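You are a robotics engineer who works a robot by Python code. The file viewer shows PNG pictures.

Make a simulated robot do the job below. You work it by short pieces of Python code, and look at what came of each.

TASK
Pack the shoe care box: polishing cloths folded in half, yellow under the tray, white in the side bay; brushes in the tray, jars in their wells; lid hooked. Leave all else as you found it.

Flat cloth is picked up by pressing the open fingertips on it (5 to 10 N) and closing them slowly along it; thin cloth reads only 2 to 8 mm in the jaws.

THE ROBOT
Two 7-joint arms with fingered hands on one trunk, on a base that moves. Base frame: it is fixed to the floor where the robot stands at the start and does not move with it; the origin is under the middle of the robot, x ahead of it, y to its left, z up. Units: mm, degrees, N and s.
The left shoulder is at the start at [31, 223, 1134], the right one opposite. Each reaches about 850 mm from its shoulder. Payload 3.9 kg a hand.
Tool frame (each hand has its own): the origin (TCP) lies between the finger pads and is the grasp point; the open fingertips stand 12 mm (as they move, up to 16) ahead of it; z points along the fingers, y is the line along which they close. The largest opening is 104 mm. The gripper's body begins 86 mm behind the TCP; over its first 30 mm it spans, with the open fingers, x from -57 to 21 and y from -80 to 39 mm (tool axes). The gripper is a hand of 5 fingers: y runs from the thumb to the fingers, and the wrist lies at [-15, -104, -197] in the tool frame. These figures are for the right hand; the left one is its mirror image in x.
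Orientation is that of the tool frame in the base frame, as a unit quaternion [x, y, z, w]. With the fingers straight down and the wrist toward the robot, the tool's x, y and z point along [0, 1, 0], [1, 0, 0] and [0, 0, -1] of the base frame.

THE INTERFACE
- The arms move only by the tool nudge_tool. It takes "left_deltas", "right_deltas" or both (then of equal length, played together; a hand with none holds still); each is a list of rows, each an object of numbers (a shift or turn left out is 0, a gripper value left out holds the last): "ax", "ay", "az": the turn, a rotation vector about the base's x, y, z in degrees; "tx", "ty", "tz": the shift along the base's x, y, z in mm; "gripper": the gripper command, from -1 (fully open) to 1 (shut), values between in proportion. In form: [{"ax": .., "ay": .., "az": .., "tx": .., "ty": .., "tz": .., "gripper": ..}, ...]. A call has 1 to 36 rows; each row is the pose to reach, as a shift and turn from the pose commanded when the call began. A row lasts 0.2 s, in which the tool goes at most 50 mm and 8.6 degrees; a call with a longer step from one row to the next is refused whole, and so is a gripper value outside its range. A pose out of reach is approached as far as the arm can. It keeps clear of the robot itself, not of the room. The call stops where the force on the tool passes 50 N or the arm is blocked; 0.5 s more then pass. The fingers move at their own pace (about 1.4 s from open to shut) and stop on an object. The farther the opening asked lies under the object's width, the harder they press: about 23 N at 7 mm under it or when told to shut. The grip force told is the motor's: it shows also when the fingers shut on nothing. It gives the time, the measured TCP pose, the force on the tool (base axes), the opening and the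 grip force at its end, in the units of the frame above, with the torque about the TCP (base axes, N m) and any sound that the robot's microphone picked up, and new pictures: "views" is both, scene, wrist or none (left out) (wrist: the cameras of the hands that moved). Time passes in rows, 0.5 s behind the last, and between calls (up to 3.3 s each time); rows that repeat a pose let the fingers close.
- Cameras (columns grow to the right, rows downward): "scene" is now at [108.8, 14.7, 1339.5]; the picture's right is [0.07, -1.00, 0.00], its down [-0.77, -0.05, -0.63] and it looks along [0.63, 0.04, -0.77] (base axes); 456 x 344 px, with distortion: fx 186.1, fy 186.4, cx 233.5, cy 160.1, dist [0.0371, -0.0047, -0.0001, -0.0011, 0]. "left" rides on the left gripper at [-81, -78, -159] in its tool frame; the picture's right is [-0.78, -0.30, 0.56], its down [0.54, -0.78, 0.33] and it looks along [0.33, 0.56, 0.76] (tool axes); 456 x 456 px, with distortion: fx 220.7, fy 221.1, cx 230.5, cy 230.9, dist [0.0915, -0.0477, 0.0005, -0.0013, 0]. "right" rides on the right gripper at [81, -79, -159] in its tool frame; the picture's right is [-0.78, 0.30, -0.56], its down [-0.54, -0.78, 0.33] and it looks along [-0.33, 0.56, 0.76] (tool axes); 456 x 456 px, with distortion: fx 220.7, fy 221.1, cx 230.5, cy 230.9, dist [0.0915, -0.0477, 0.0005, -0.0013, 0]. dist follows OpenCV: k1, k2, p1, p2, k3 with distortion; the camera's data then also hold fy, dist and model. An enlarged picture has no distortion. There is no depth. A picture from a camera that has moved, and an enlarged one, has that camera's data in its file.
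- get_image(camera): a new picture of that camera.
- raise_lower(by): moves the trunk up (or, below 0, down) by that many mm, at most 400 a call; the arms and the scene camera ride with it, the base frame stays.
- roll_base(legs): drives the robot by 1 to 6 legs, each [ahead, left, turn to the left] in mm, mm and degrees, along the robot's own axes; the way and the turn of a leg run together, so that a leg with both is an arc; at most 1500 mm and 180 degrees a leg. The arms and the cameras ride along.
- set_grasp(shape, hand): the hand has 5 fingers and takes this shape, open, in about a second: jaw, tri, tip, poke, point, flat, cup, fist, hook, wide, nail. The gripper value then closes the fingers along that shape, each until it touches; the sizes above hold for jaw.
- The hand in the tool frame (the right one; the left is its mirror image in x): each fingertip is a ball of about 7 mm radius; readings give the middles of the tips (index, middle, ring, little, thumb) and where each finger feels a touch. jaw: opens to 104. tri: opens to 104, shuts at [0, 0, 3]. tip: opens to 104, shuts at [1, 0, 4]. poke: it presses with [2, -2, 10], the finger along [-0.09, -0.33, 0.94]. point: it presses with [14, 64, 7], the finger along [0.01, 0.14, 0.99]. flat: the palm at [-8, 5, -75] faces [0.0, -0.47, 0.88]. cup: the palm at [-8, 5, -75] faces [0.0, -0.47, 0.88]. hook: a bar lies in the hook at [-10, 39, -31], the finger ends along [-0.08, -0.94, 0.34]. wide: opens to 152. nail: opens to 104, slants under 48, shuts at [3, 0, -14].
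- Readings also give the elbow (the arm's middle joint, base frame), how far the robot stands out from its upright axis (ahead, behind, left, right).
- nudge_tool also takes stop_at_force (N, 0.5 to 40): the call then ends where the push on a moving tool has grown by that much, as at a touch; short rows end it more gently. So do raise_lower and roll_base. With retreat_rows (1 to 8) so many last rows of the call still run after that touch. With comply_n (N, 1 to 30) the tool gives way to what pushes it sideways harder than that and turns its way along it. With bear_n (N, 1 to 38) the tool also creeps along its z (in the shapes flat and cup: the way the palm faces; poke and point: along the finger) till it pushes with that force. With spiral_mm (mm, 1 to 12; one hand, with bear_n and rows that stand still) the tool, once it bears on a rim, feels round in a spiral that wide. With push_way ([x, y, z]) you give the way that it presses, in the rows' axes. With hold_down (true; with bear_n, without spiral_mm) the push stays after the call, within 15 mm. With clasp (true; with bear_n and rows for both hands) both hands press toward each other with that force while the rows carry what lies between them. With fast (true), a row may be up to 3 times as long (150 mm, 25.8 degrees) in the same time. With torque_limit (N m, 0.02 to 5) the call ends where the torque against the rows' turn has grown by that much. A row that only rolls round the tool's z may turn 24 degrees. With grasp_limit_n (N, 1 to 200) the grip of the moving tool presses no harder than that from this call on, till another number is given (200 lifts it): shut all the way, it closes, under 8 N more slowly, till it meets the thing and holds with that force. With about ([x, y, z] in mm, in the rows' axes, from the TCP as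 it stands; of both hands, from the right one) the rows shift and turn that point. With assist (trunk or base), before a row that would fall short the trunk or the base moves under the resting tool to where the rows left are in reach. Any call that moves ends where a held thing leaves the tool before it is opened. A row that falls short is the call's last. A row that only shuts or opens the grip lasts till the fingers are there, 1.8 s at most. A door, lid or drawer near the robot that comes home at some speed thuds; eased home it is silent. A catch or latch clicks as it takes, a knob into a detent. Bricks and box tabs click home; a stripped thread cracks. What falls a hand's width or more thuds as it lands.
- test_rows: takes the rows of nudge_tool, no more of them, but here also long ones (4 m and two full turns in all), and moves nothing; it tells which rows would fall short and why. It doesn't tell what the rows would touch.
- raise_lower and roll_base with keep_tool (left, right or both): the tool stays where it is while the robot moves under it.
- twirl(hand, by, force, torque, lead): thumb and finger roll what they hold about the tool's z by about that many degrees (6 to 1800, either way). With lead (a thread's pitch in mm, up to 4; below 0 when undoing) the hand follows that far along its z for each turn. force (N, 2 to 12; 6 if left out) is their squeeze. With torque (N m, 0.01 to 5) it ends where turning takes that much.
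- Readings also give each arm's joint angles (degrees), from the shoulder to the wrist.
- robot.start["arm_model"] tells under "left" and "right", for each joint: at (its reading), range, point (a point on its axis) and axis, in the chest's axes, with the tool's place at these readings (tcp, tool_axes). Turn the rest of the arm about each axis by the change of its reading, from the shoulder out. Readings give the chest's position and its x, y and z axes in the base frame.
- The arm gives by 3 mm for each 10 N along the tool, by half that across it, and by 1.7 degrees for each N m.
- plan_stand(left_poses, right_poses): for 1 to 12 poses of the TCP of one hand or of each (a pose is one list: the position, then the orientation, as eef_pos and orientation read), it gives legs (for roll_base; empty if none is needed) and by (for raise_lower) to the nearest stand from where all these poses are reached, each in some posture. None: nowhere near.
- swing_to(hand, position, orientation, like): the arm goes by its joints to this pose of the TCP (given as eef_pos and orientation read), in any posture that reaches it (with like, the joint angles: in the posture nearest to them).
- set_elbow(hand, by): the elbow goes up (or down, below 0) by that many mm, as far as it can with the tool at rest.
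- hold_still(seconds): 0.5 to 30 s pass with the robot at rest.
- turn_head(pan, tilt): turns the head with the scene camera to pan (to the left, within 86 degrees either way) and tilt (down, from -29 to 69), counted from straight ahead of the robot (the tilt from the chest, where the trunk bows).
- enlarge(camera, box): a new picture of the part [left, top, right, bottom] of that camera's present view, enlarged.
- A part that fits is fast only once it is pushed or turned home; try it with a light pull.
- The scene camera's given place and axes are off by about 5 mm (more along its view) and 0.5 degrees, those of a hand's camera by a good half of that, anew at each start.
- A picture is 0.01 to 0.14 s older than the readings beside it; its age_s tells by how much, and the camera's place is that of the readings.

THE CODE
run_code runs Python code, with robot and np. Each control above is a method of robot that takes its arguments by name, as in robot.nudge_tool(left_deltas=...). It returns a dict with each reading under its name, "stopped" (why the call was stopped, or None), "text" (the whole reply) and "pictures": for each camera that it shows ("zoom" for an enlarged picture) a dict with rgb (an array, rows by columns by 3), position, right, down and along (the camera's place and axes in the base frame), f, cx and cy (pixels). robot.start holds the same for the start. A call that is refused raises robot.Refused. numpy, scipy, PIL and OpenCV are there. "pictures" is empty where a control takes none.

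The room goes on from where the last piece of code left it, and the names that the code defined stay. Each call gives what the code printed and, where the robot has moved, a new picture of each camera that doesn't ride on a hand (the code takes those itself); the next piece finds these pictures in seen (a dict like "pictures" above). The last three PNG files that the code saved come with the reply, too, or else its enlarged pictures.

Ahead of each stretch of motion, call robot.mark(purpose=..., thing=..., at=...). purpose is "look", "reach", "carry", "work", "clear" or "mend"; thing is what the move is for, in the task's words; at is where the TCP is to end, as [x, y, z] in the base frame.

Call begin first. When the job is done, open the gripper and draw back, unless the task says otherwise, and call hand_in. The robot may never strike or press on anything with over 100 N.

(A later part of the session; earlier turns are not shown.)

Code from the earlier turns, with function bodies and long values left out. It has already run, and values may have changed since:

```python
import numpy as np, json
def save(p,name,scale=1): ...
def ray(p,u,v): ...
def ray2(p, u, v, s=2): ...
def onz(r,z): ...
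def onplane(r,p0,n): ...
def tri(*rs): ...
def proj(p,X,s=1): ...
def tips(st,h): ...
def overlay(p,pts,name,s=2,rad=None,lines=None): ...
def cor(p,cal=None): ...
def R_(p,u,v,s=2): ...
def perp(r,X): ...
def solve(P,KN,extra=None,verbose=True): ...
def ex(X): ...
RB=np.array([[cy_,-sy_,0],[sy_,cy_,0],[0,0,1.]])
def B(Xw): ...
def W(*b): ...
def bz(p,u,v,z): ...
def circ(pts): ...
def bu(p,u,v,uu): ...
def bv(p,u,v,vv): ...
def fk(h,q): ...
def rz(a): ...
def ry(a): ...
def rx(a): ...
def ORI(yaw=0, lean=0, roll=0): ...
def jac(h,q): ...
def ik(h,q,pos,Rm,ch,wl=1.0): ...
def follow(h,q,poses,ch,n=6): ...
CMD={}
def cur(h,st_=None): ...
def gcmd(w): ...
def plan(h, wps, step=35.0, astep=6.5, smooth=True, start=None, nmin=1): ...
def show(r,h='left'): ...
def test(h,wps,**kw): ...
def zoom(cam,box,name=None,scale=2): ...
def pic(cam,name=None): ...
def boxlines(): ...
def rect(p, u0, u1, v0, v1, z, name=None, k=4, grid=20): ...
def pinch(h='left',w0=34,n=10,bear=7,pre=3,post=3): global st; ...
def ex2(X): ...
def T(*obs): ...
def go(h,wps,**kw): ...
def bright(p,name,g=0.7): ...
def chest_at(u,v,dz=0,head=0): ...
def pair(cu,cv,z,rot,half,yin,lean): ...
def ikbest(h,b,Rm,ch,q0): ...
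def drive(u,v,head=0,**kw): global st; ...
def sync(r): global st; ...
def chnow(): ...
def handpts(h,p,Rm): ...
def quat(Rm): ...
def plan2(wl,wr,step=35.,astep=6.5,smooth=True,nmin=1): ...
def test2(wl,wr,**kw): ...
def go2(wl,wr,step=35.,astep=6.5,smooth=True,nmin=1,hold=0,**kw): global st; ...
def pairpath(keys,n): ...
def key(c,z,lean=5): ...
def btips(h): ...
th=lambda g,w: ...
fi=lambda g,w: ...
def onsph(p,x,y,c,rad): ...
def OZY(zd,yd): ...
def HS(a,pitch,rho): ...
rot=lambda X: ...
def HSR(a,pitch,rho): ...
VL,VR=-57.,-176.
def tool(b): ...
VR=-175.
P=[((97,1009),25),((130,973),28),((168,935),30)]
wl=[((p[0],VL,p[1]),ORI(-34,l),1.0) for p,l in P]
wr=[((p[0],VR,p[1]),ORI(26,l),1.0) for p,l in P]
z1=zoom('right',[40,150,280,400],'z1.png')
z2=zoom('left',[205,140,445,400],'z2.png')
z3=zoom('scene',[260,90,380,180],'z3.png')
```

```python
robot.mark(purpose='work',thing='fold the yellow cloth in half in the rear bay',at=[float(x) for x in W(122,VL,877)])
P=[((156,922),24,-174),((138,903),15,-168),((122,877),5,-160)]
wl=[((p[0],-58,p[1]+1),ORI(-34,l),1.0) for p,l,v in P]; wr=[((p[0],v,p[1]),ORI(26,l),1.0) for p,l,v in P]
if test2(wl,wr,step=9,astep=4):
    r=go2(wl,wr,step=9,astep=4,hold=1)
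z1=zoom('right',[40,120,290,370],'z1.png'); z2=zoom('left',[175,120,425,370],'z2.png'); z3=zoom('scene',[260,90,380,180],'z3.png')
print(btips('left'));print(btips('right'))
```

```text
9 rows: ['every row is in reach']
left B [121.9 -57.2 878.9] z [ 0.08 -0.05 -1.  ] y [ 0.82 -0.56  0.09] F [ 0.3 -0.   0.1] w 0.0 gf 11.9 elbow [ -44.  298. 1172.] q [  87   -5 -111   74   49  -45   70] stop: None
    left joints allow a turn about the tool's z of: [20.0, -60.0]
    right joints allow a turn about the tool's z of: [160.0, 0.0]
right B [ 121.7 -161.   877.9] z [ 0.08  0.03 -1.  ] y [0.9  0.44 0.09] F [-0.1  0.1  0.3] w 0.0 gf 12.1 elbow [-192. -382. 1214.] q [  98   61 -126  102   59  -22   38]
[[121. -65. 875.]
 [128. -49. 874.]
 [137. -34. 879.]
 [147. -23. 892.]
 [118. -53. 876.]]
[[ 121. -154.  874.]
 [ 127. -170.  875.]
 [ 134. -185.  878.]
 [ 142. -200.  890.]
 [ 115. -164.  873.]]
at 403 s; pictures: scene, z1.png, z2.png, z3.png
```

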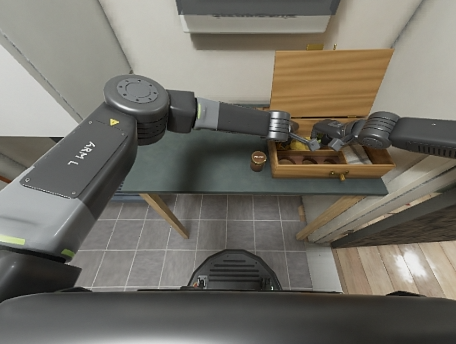

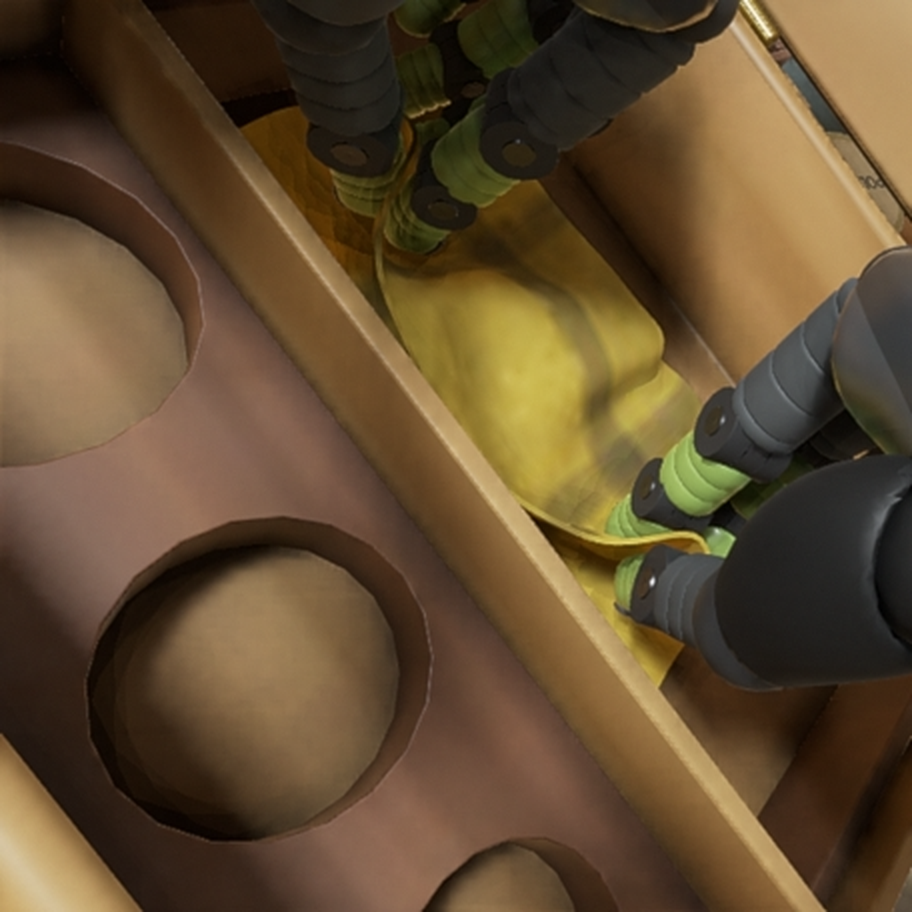

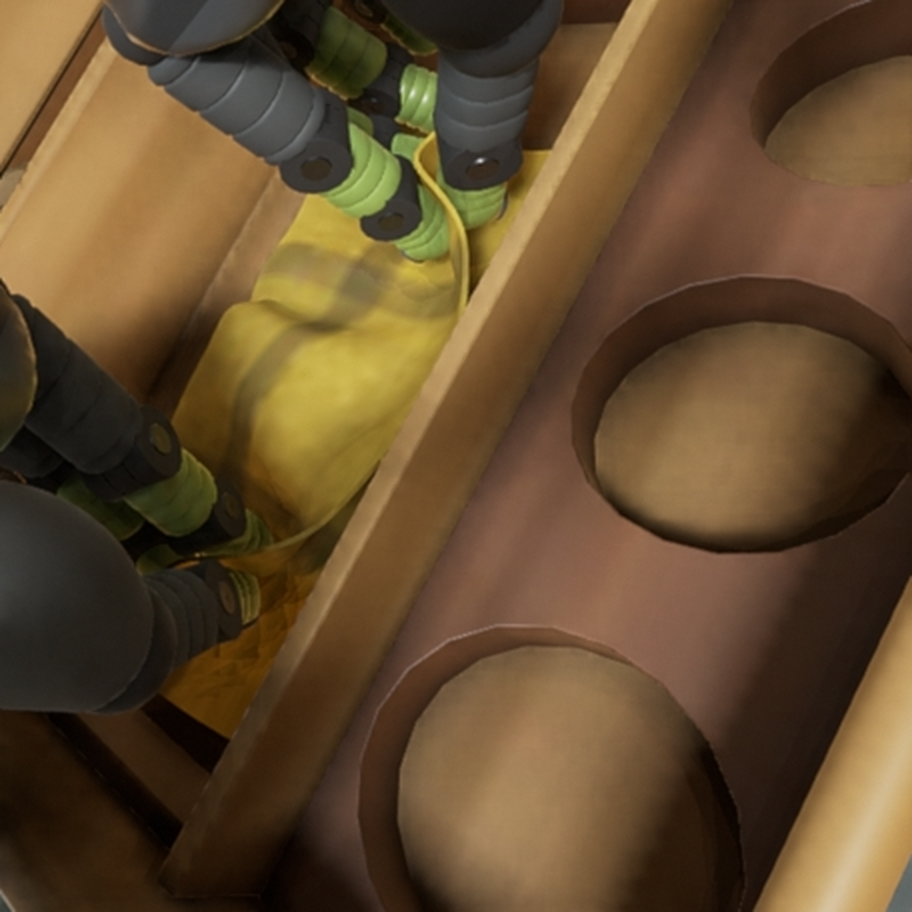

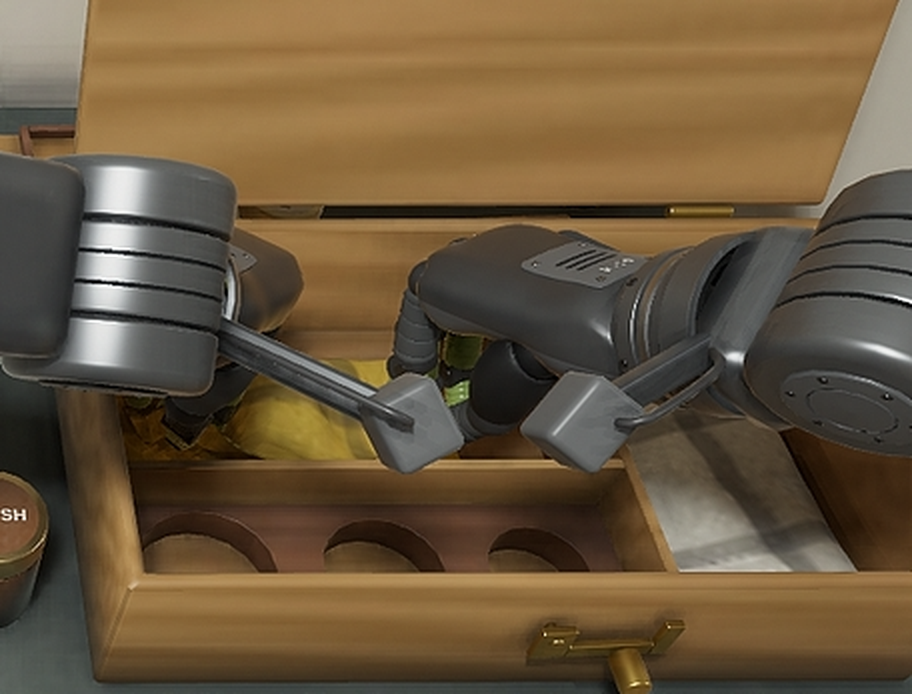

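```python
robot.mark(purpose='work',thing='smooth the folded yellow cloth',at=[float(x) for x in W(122,-176,870)])
d=RB@np.array([0,-15.5,0])
fr=[0]*5+list(np.linspace(0,1,7)[1:])+[1]
rl=[dict(gripper=1.0) for f in fr]; rr=[dict(tx=float(d[0]*f),ty=float(d[1]*f),gripper=1.0) for f in fr]
r=robot.nudge_tool(left_deltas=rl,right_deltas=rr,bear_n=3.0); st=r
for h in ('left','right'): CMD[h]=cur(h,r)+(1.0,); show(r,h)
z1=zoom('right',[40,120,290,370],'z1.png'); z2=zoom('left',[175,120,425,370],'z2.png'); z3=zoom('scene',[260,90,380,180],'z3.png')
print(btips('left'));print(btips('right'))
```

```text
left B [122.1 -58.  874.7] z [ 0.08 -0.05 -1.  ] y [ 0.82 -0.56  0.09] F [-0.8 -1.3  2.7] w 0.0 gf 11.6 elbow [ -42.  296. 1171.] q [  86   -5 -111   74   48  -45   69] stop: None
    left joints allow a turn about the tool's z of: [20.0, -60.0]
    right joints allow a turn about the tool's z of: [160.0, 0.0]
right B [ 122.8 -174.7  872.7] z [ 0.08  0.04 -1.  ] y [0.89 0.44 0.09] F [-1.1  2.4  3.9] w 0.0 gf 12.4 elbow [-196. -383. 1214.] q [  99   62 -128  100   62  -19   34] stop: None
    left joints allow a turn about the tool's z of: [20.0, -60.0]
    right joints allow a turn about the tool's z of: [160.0, 0.0]
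[[121. -67. 871.]
 [129. -50. 870.]
 [138. -34. 875.]
 [147. -24. 887.]
 [118. -54. 871.]]
[[ 122. -168.  869.]
 [ 128. -184.  869.]
 [ 135. -199.  872.]
 [ 143. -213.  884.]
 [ 117. -177.  868.]]
at 406 s; pictures: scene, z1.png, z2.png, z3.png
```

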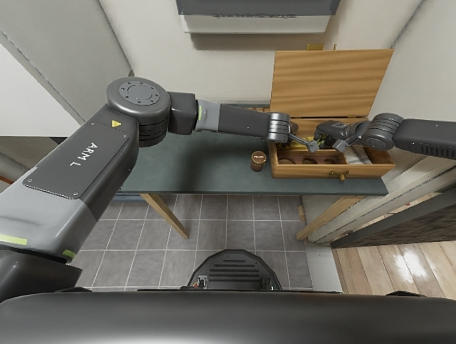

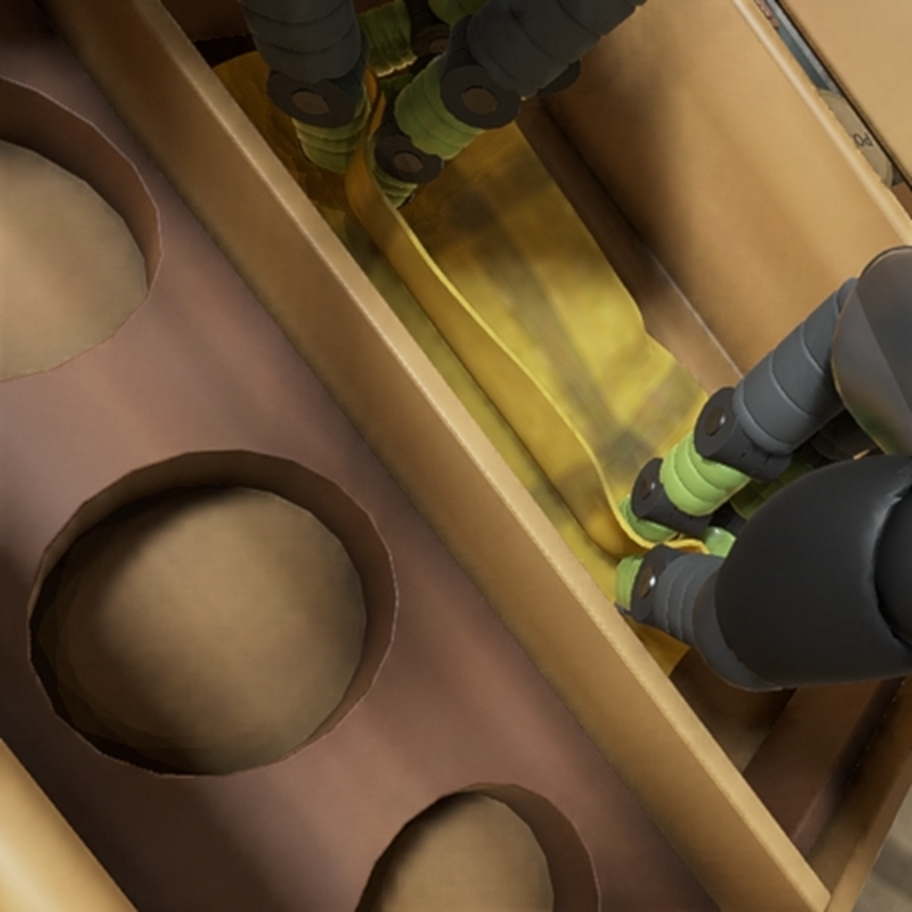

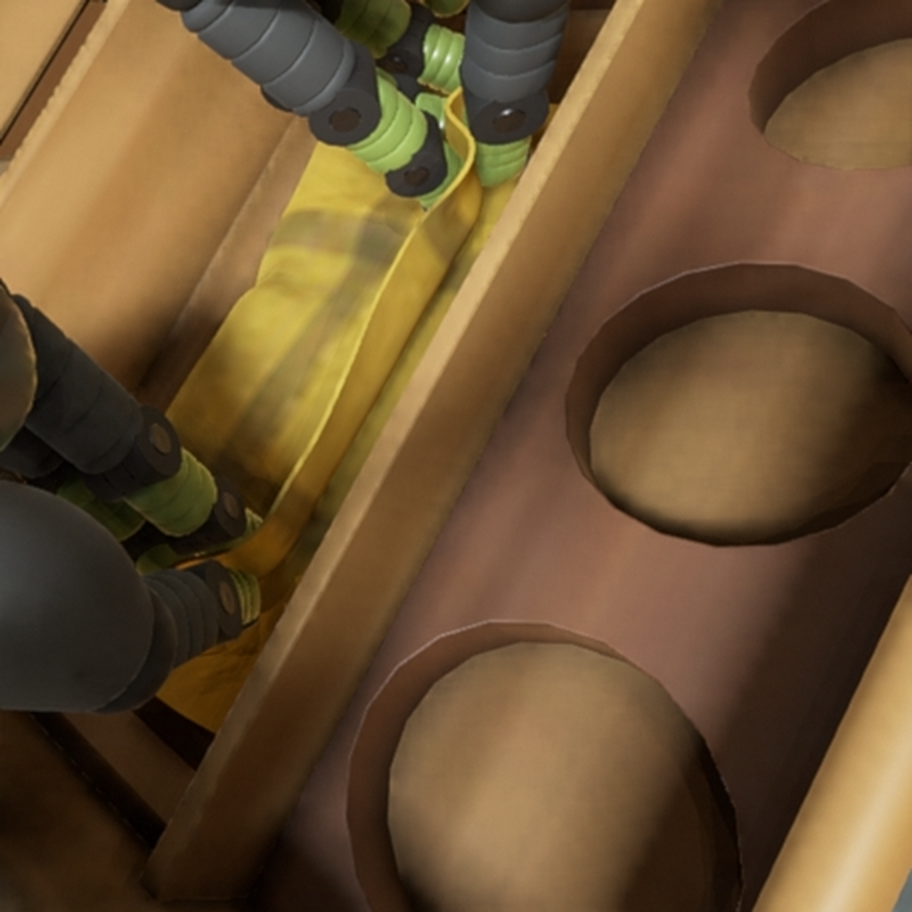

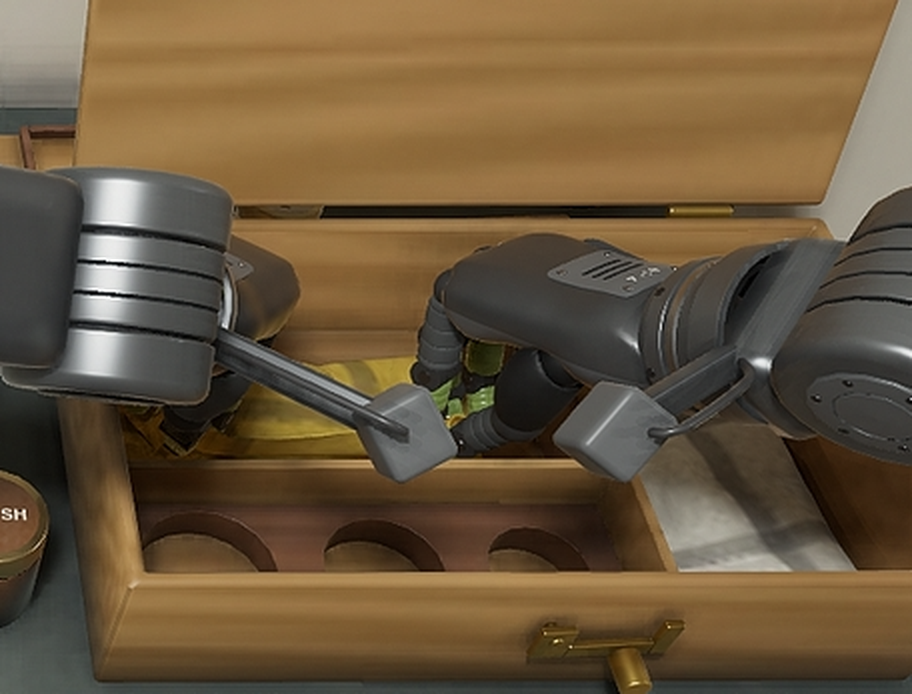

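```python
print('fold kink',T((z1,645,333),(z2,255,288)))
print('fold', bz(z1,520,125,864), bz(z1,700,393,864), bz(z2,170,410,864), bz(z2,315,143,864))
print('X up R',T((z1,640,440),(z2,378,255)))
print('h stripe', bz(z1,540,325,862), bz(z1,600,425,862), bz(z2,270,400,862), bz(z2,340,300,862))
print('lower R edge',bz(z1,680,660,859),' L edge',bz(z1,240,57,859),bz(z2,190,718,859))
for a,b in [((470,305),(322,445)),((530,375),(355,355)),((590,455),(395,260))]:
    print('top edge',T((z1,)+a,(z2,)+b))
rect(z1,60,220,-240,0,862,'q1.png',4); rect(z2,60,220,-240,0,862,'q2.png',4)
```

```text
fold kink (array([ 165.3, -127.2,  867.7]), array([0.5, 0.5]))
fold [177.86 -57.18 864.  ] [ 173.65 -149.44  864.  ] [173.34 -85.87 864.  ] [ 177.67 -177.18  864.  ]
X up R (array([ 143.2, -149.8,  860.1]), array([4., 4.]))
h stripe [ 142.09 -110.56  862.  ] [ 138.78 -140.68  862.  ] [ 143.86 -100.51  862.  ] [ 140.05 -132.66  862.  ]
lower R edge [ 118.43 -198.81  859.  ]  L edge [117.95 -19.7  859.  ] [118.15 -22.75 859.  ]
top edge (array([130.1, -96.5, 854.8]), array([2.4, 2.4]))
top edge (array([ 129.7, -120.4,  860.3]), array([1.3, 1.3]))
top edge (array([ 127.4, -145.4,  866. ]), array([0., 0.]))
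at 406 s; pictures: q1.png, q2.png
```

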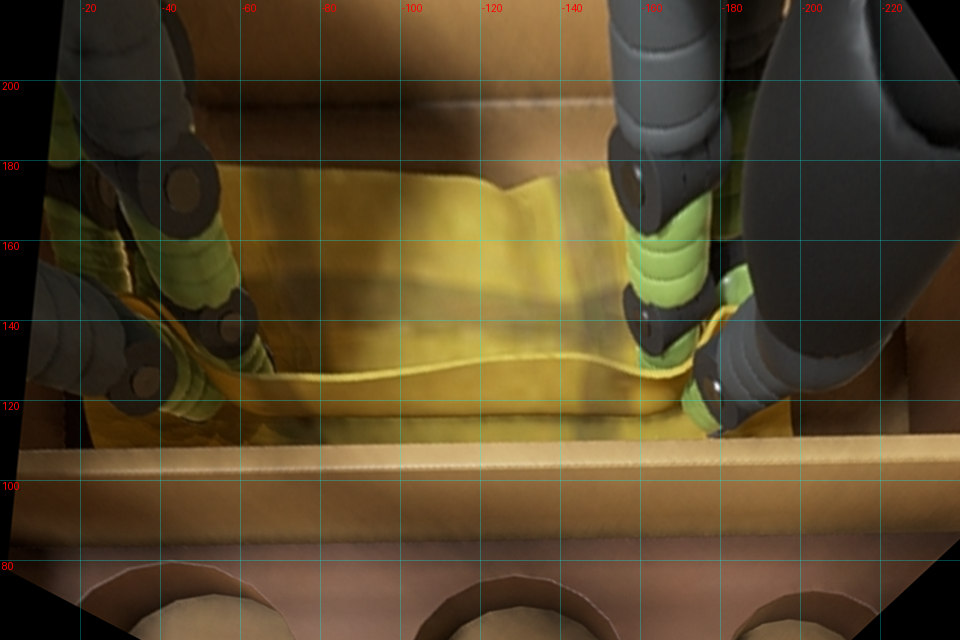

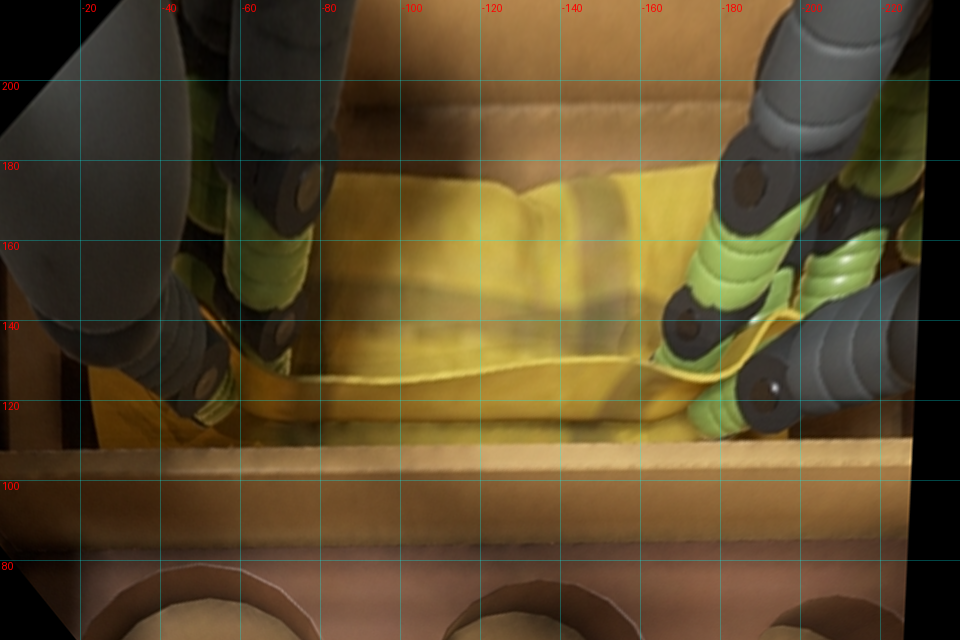

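```python
robot.mark(purpose='clear',thing='yellow polishing cloth',at=[float(x) for x in W(95,-58,975)])
g=gcmd(14)
P=[((119,885),10,1.0,0),((119,889),11,g,0),((119,891),12,g,0),((116,903),15,g,0),((108,916),18,g,0),((98,938),20,g,0),((92,975),22,g,0)]
def wp(P): return [((p[0],-58+dv,p[1]),ORI(-34,l),gg) for p,l,gg,dv in P],[((p[0],-175-dv,p[1]),ORI(26,l),gg) for p,l,gg,dv in P]
wl,wr=wp(P[:1]); 
o1,_=plan2(wl,wr,6,4)
if test2(*wp(P),step=8,astep=4):
    r=go2(wl,wr,step=6,astep=4)
    wl,wr=wp(P[1:3]); r=go2(wl,wr,step=2,astep=4,hold=1)
    z1=zoom('right',[40,120,290,370],'z1.png'); z2=zoom('left',[175,120,425,370],'z2.png')
```

```text
14 rows: ['every row is in reach']
left B [120.  -58.5 883.8] z [ 0.14 -0.1  -0.98] y [ 0.82 -0.55  0.18] F [-0.6 -1.8  0.3] w 0.0 gf 11.9 elbow [ -44.  314. 1156.] q [  84   -2 -107   79   38  -47   74] stop: None
    left joints allow a turn about the tool's z of: [30.0, -70.0]
    right joints allow a turn about the tool's z of: [160.0, 0.0]
right B [ 118.9 -176.5  883.1] z [ 0.15  0.07 -0.99] y [0.89 0.43 0.17] F [0.1 2.1 0.1] w 0.0 gf 12.5 elbow [-221. -399. 1199.] q [  94   67 -121  104   54  -19   37]
left B [117.8 -57.4 890.4] z [ 0.17 -0.11 -0.98] y [ 0.81 -0.55  0.2 ] F [-0.5 -0.6 -0.7] w 15.1 gf 0.0 elbow [ -43.  319. 1155.] q [  84   -1 -107   81   35  -49   76] stop: None
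    right_touch: [-, -, -, -, [2.7, -34.3, -20.2]]
    left joints allow a turn about the tool's z of: [30.0, -70.0]
    right joints allow a turn about the tool's z of: [160.0, 0.0]
right B [ 119.2 -178.4  889.4] z [ 0.19  0.09 -0.98] y [0.88 0.43 0.21] F [ 0.2 -0.2  0.6] w 13.1 gf 0.0 elbow [-230. -401. 1198.] q [  93   68 -119  105   51  -18   38]
at 408 s; pictures: scene, z1.png, z2.png
```

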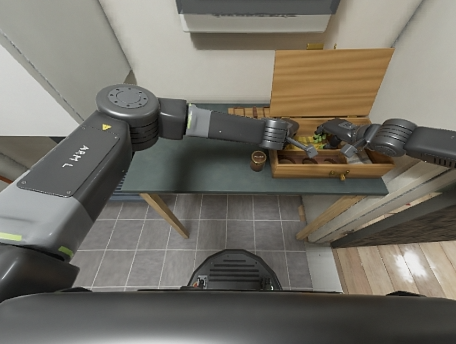

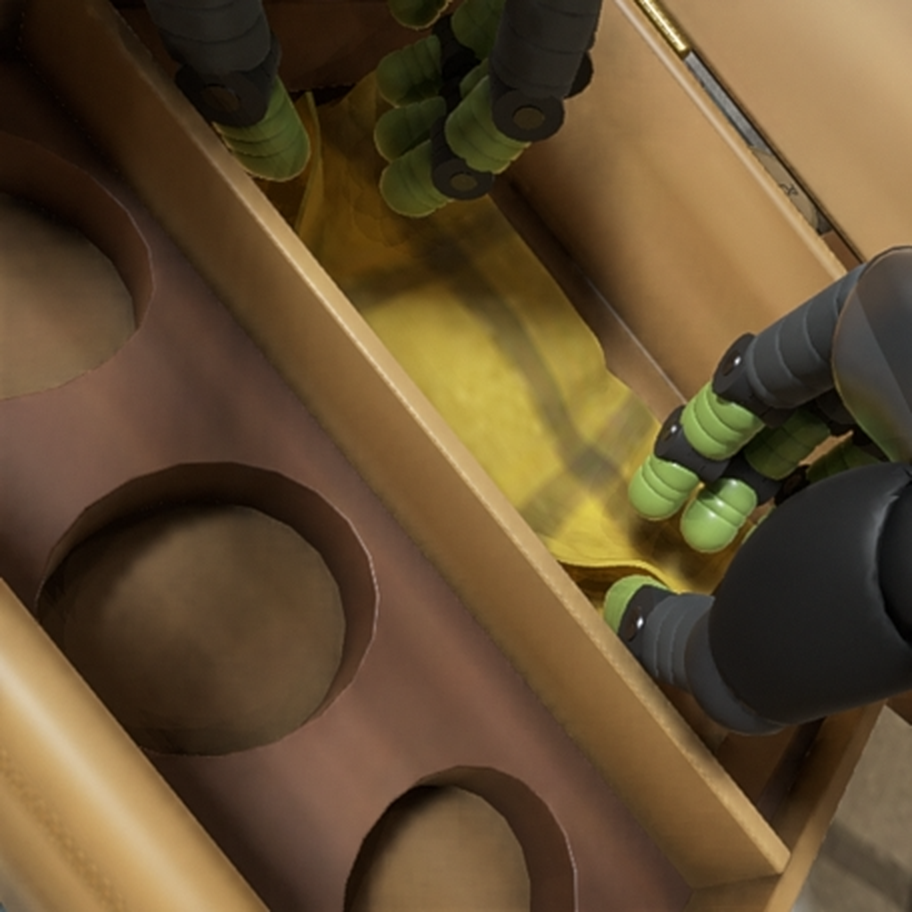

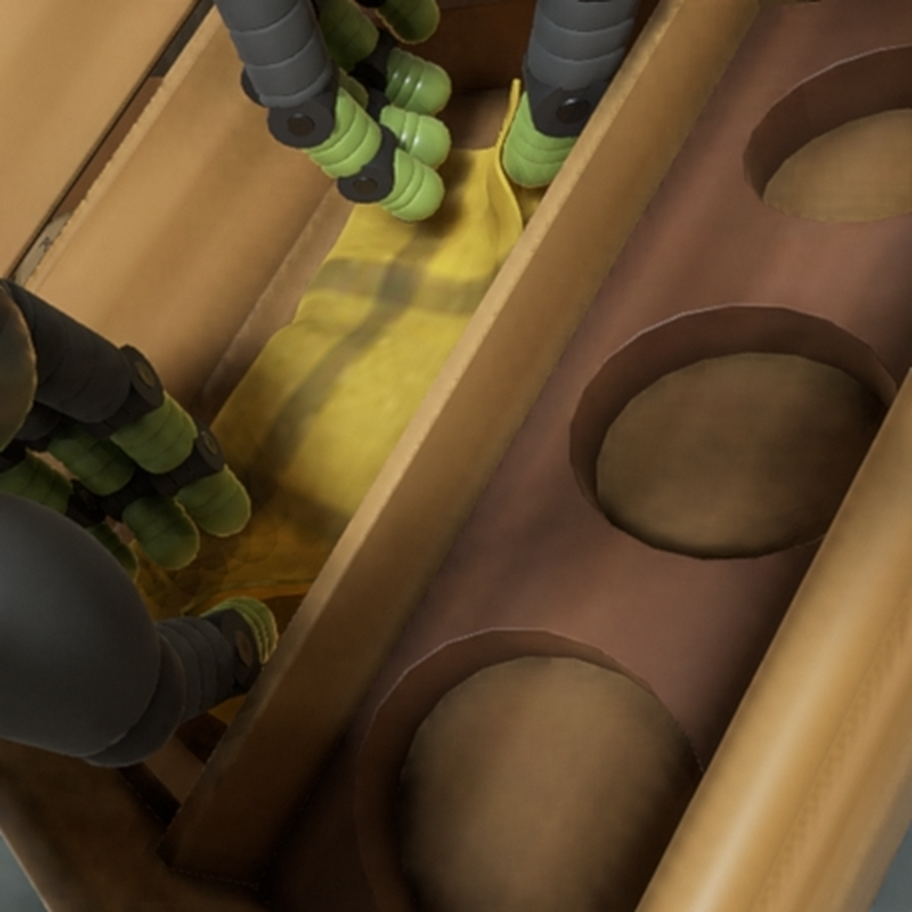

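```python
P=[((119,903),13,g,0),((111,917),16,g,0),((104,938),16,g,0),((112,975),10,g,0)]
wl,wr=wp(P)
if test2(wl,wr,step=10,astep=4):
    r=go2(wl,wr,step=10,astep=4)
z1=zoom('right',[60,130,310,380],'z1.png'); z2=zoom('left',[155,130,405,380],'z2.png'); z3=zoom('scene',[260,90,380,180],'z3.png')
```

```text
10 rows: ['every row is in reach']
left B [114.  -58.9 976.8] z [ 0.15 -0.1  -0.98] y [ 0.82 -0.55  0.18] F [0.5 0.3 0.2] w 14.8 gf 0.2 elbow [ -40.  325. 1206.] q [  92    1 -101   86   47  -54   70] stop: None
    left joints allow a turn about the tool's z of: [30.0, -70.0]
    right joints allow a turn about the tool's z of: [150.0, 0.0]
right B [ 112.  -172.8  974.8] z [ 0.15  0.08 -0.99] y [0.89 0.43 0.17] F [-0.9  0.4  0.1] w 13.5 gf 0.1 elbow [-248. -412. 1224.] q [ 105   72 -117  110   73  -31   23]
at 411 s; pictures: scene, z1.png, z2.png, z3.png
```

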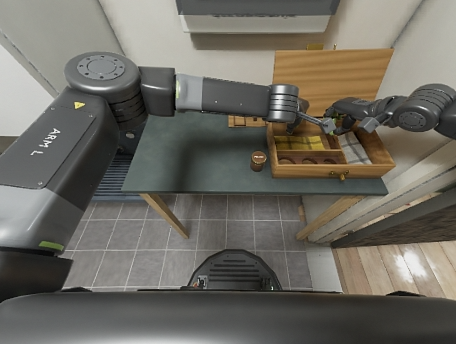

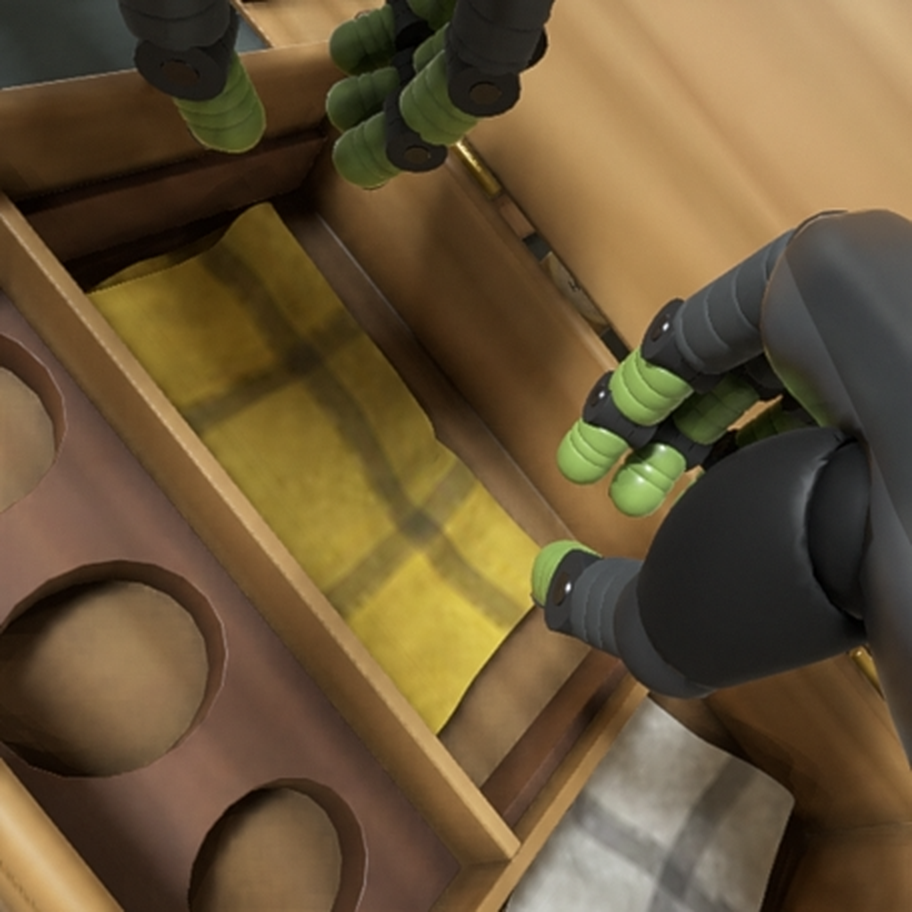

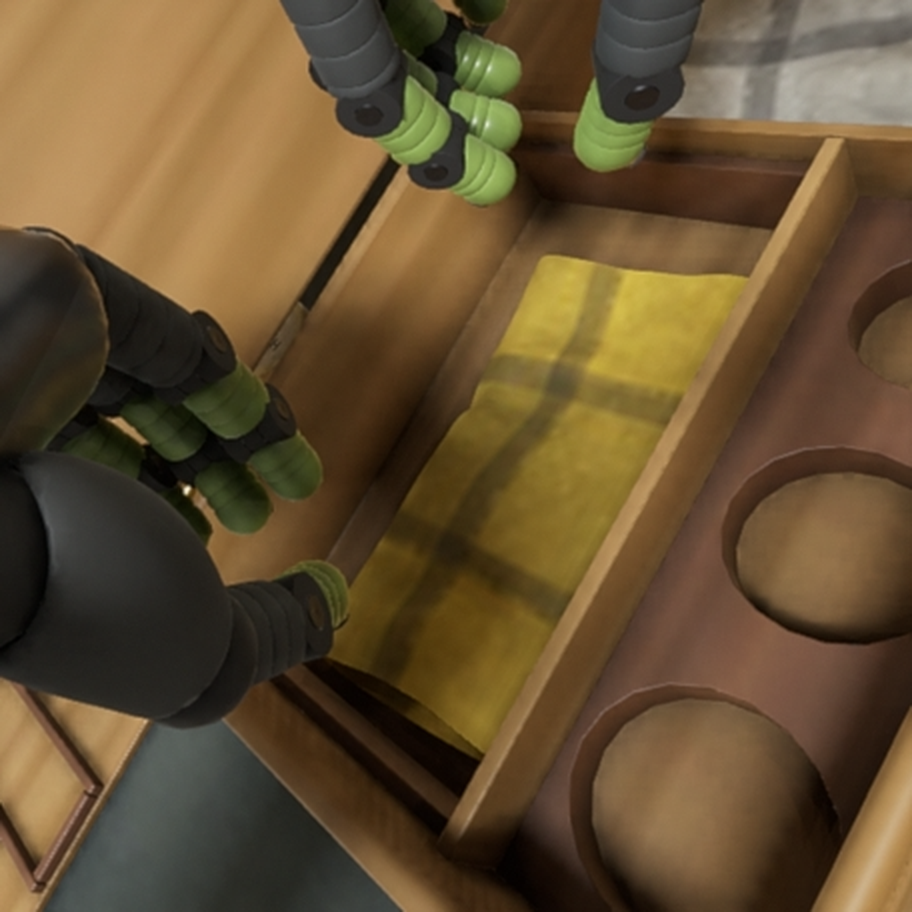

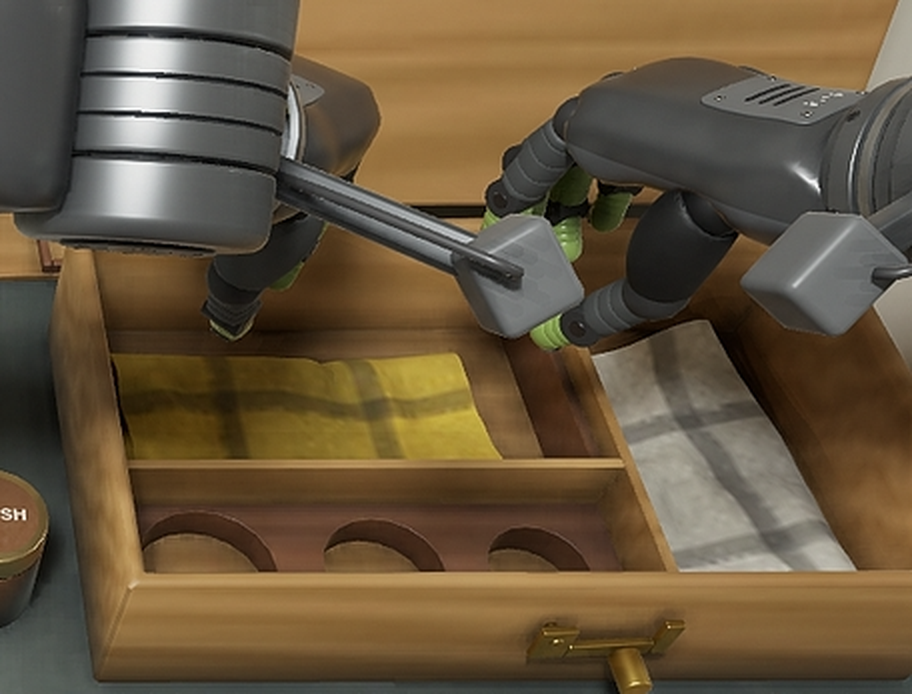

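```python
ql=st['left_joint angles']; qr=st['right_joint angles']
follow('left',ql,[('a',(110,20,1030),ORI(-38,18)),('wait',(120,110,1060),ORI(-40,22))],chnow());
def lidpt(th,rad,off=0):
    t=np.radians(th); return np.array([205-rad*np.cos(t)+off*np.sin(t),931+rad*np.sin(t)+off*np.cos(t)])
pp=[('a',(150,-185,1040),ORI(12,6)),('b',(200,-200,1115),ORI(0,5)),('c',(290,-205,1150),ORI(0,20)),('A',(292,-205,1110),ORI(0,20))]
for th,l,v in [(90,25,-205),(70,32,-180),(50,42,-130),(25,54,-118),(0,62,-118)]:
    p=lidpt(th,200 if th>30 else 214,10); pp.append((str(th),(p[0],v,p[1]),ORI(0,l)))
follow('right',qr,pp,chnow());
zz=zoom('scene',[290,30,350,70],'z3.png')
```

```text
a          err   0.0 q [ 96  19 -99 106  41 -52  71] elbow [ -51.  421. 1232.] wrist [ -14.  123. 1186.]
wait       err   0.0 q [ 100   36 -100  115   43  -42   64] elbow [ -94.  513. 1244.] wrist [  -8.  224. 1205.]
a          err   0.0 q [ 113   65 -113  105   74  -47   36] elbow [-219. -403. 1249.] wrist [  32. -235. 1223.]
b          err   0.0 q [ 118   56 -111   92   79  -58   40] elbow [-186. -375. 1284.] wrist [  77. -225. 1300.]
c          err   0.0 q [ 114   50 -109   79   70  -43   42] elbow [-154. -350. 1282.] wrist [ 124. -230. 1297.]
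A          err   0.0 q [ 110   50 -110   80   65  -39   46] elbow [-151. -352. 1267.] wrist [ 126. -230. 1257.]
90         err   0.0 q [ 115   64 -109  103   51  -45   58] elbow [-215. -399. 1258.] wrist [  37. -230. 1263.]
70         err   0.0 q [ 112   74 -108  124   32  -52   74] elbow [-259. -421. 1233.] wrist [ -47. -205. 1231.]
50         err   0.0 q [ 101   74 -110  141    1  -66   95] elbow [-259. -423. 1211.] wrist [-125. -155. 1164.]
25         err  14.2 q [ 40  75 -81 144 -48 -73 104] elbow [-297. -423. 1120.] wrist [-196. -147. 1044.]
0          err   0.0 q [ 28  68 -90 131 -74 -82 115] elbow [-300. -406. 1071.] wrist [-231. -143.  939.]
at 411 s; pictures: z3.png
```

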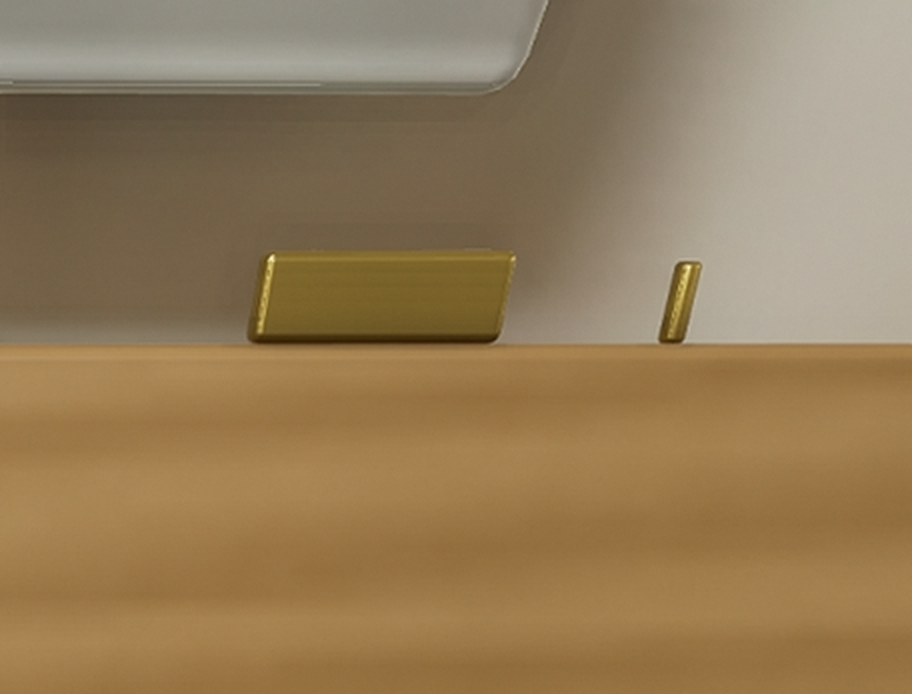

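```python
robot.mark(purpose='reach',thing='lid of the shoe care box',at=[float(x) for x in W(292,-205,1110)])
g30=gcmd(34)
wl=[((110,20,1030),ORI(-38,18),gcmd(40)),((120,110,1060),ORI(-40,22),gcmd(60))]
wr=[((150,-185,1040),ORI(12,6),gcmd(24)),((205,-200,1120),ORI(0,5),g30)]
if test2(wl,wr):
    r=go2(wl,wr)
pr_=pic('right','r.png')
z1=zoom('right',[0,260,190,450],'z1.png'); pl_=pic('left','l.png')
```

```text
6 rows: ['every row is in reach']
left B [ 118.6  111.9 1058.1] z [ 0.29 -0.24 -0.92] y [ 0.71 -0.6   0.38] F [0.  0.2 0.3] w 60.1 gf 0.0 elbow [ -92.  520. 1245.] q [ 100   36 -102  114   42  -40   65] stop: None
    left joints allow a turn about the tool's z of: [20.0, -130.0]
    right joints allow a turn about the tool's z of: [130.0, -100.0]
right B [ 203.8 -202.3 1120.3] z [ 0.09 -0.   -1.  ] y [ 1.   -0.    0.09] F [-0.   0.8 -0.4] w 32.1 gf 0.0 elbow [-185. -360. 1296.] q [ 119   55 -112   90   80  -57   40]
at 412 s; pictures: scene, r.png, z1.png, l.png
```

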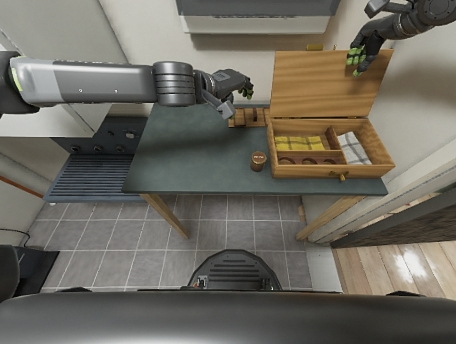

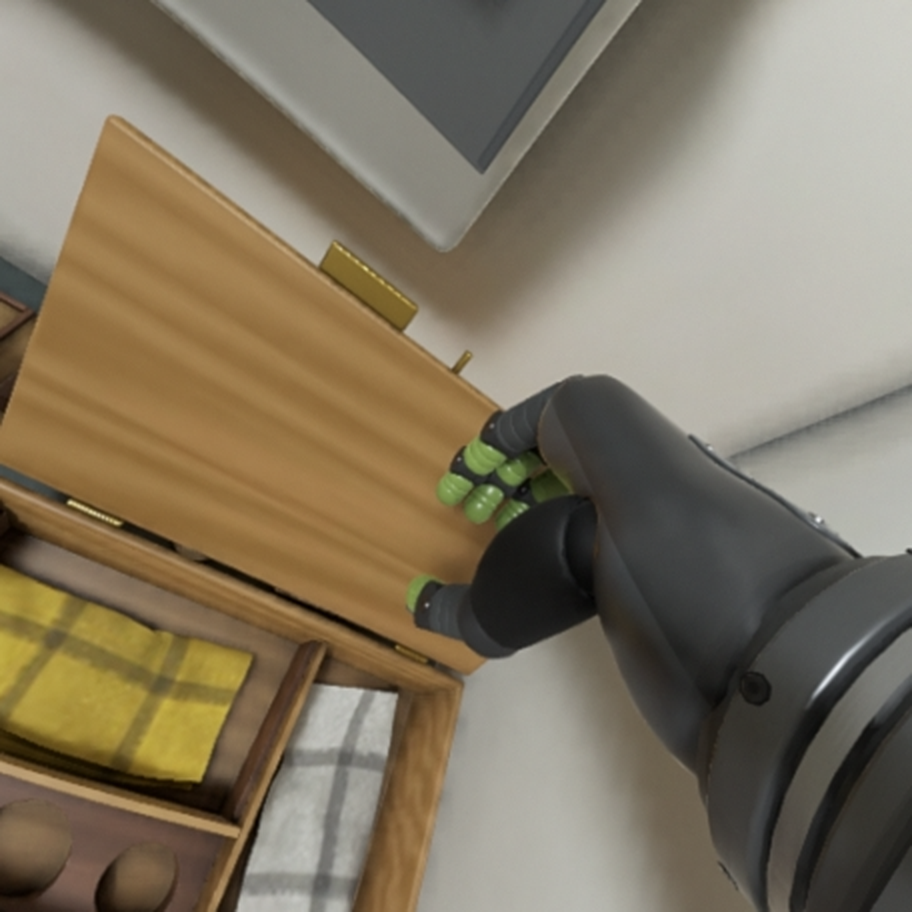

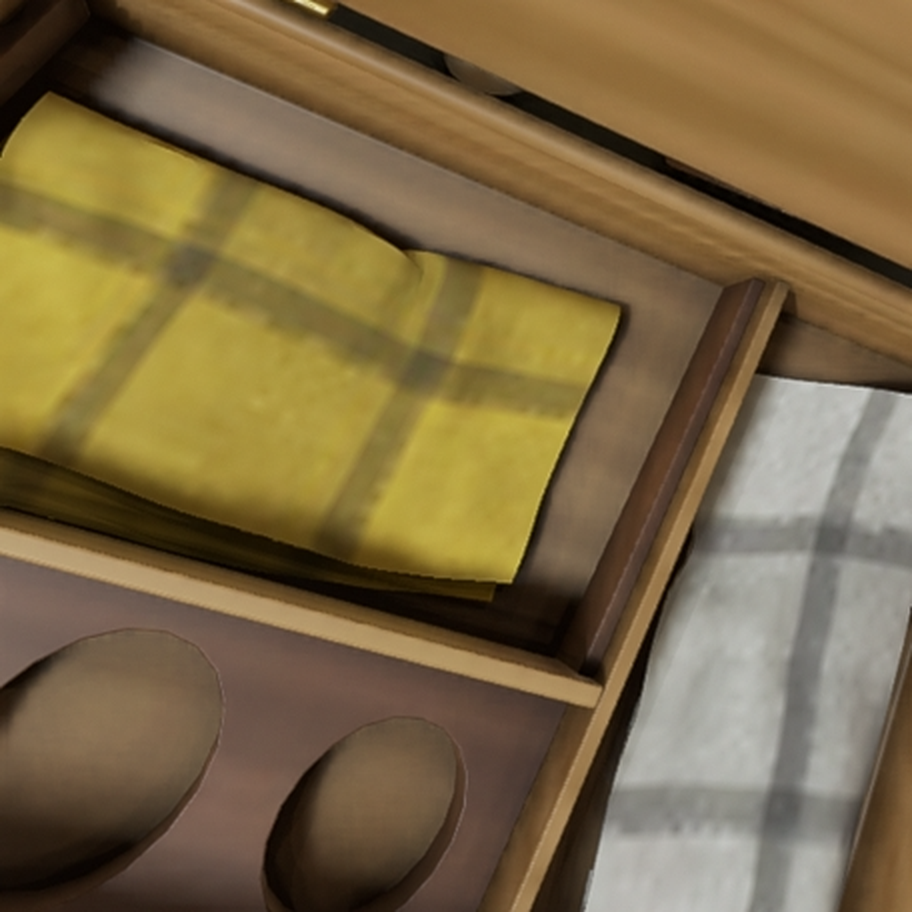

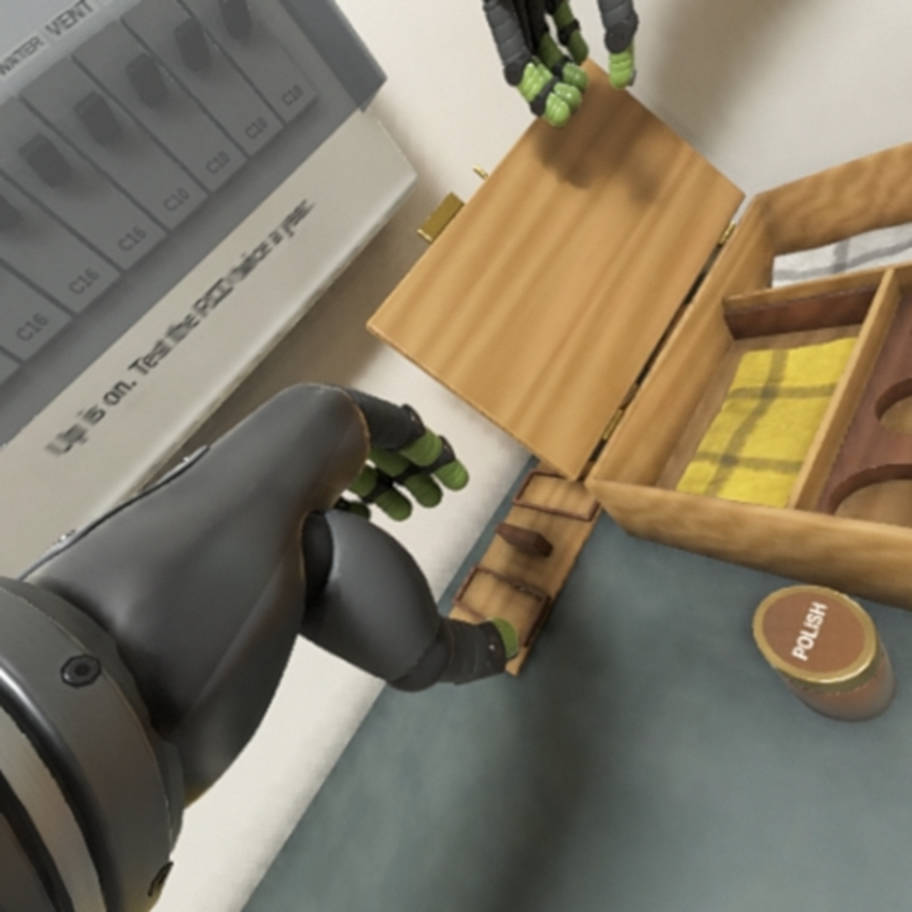

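```python
za=zoom('right',[145,105,255,215],'z1.png'); zb=zoom('left',[175,70,275,170],'z2.png'); zc=zoom('left',[255,185,335,265],'z3.png')
```

```text
at 412 s; pictures: z1.png, z2.png, z3.png
```

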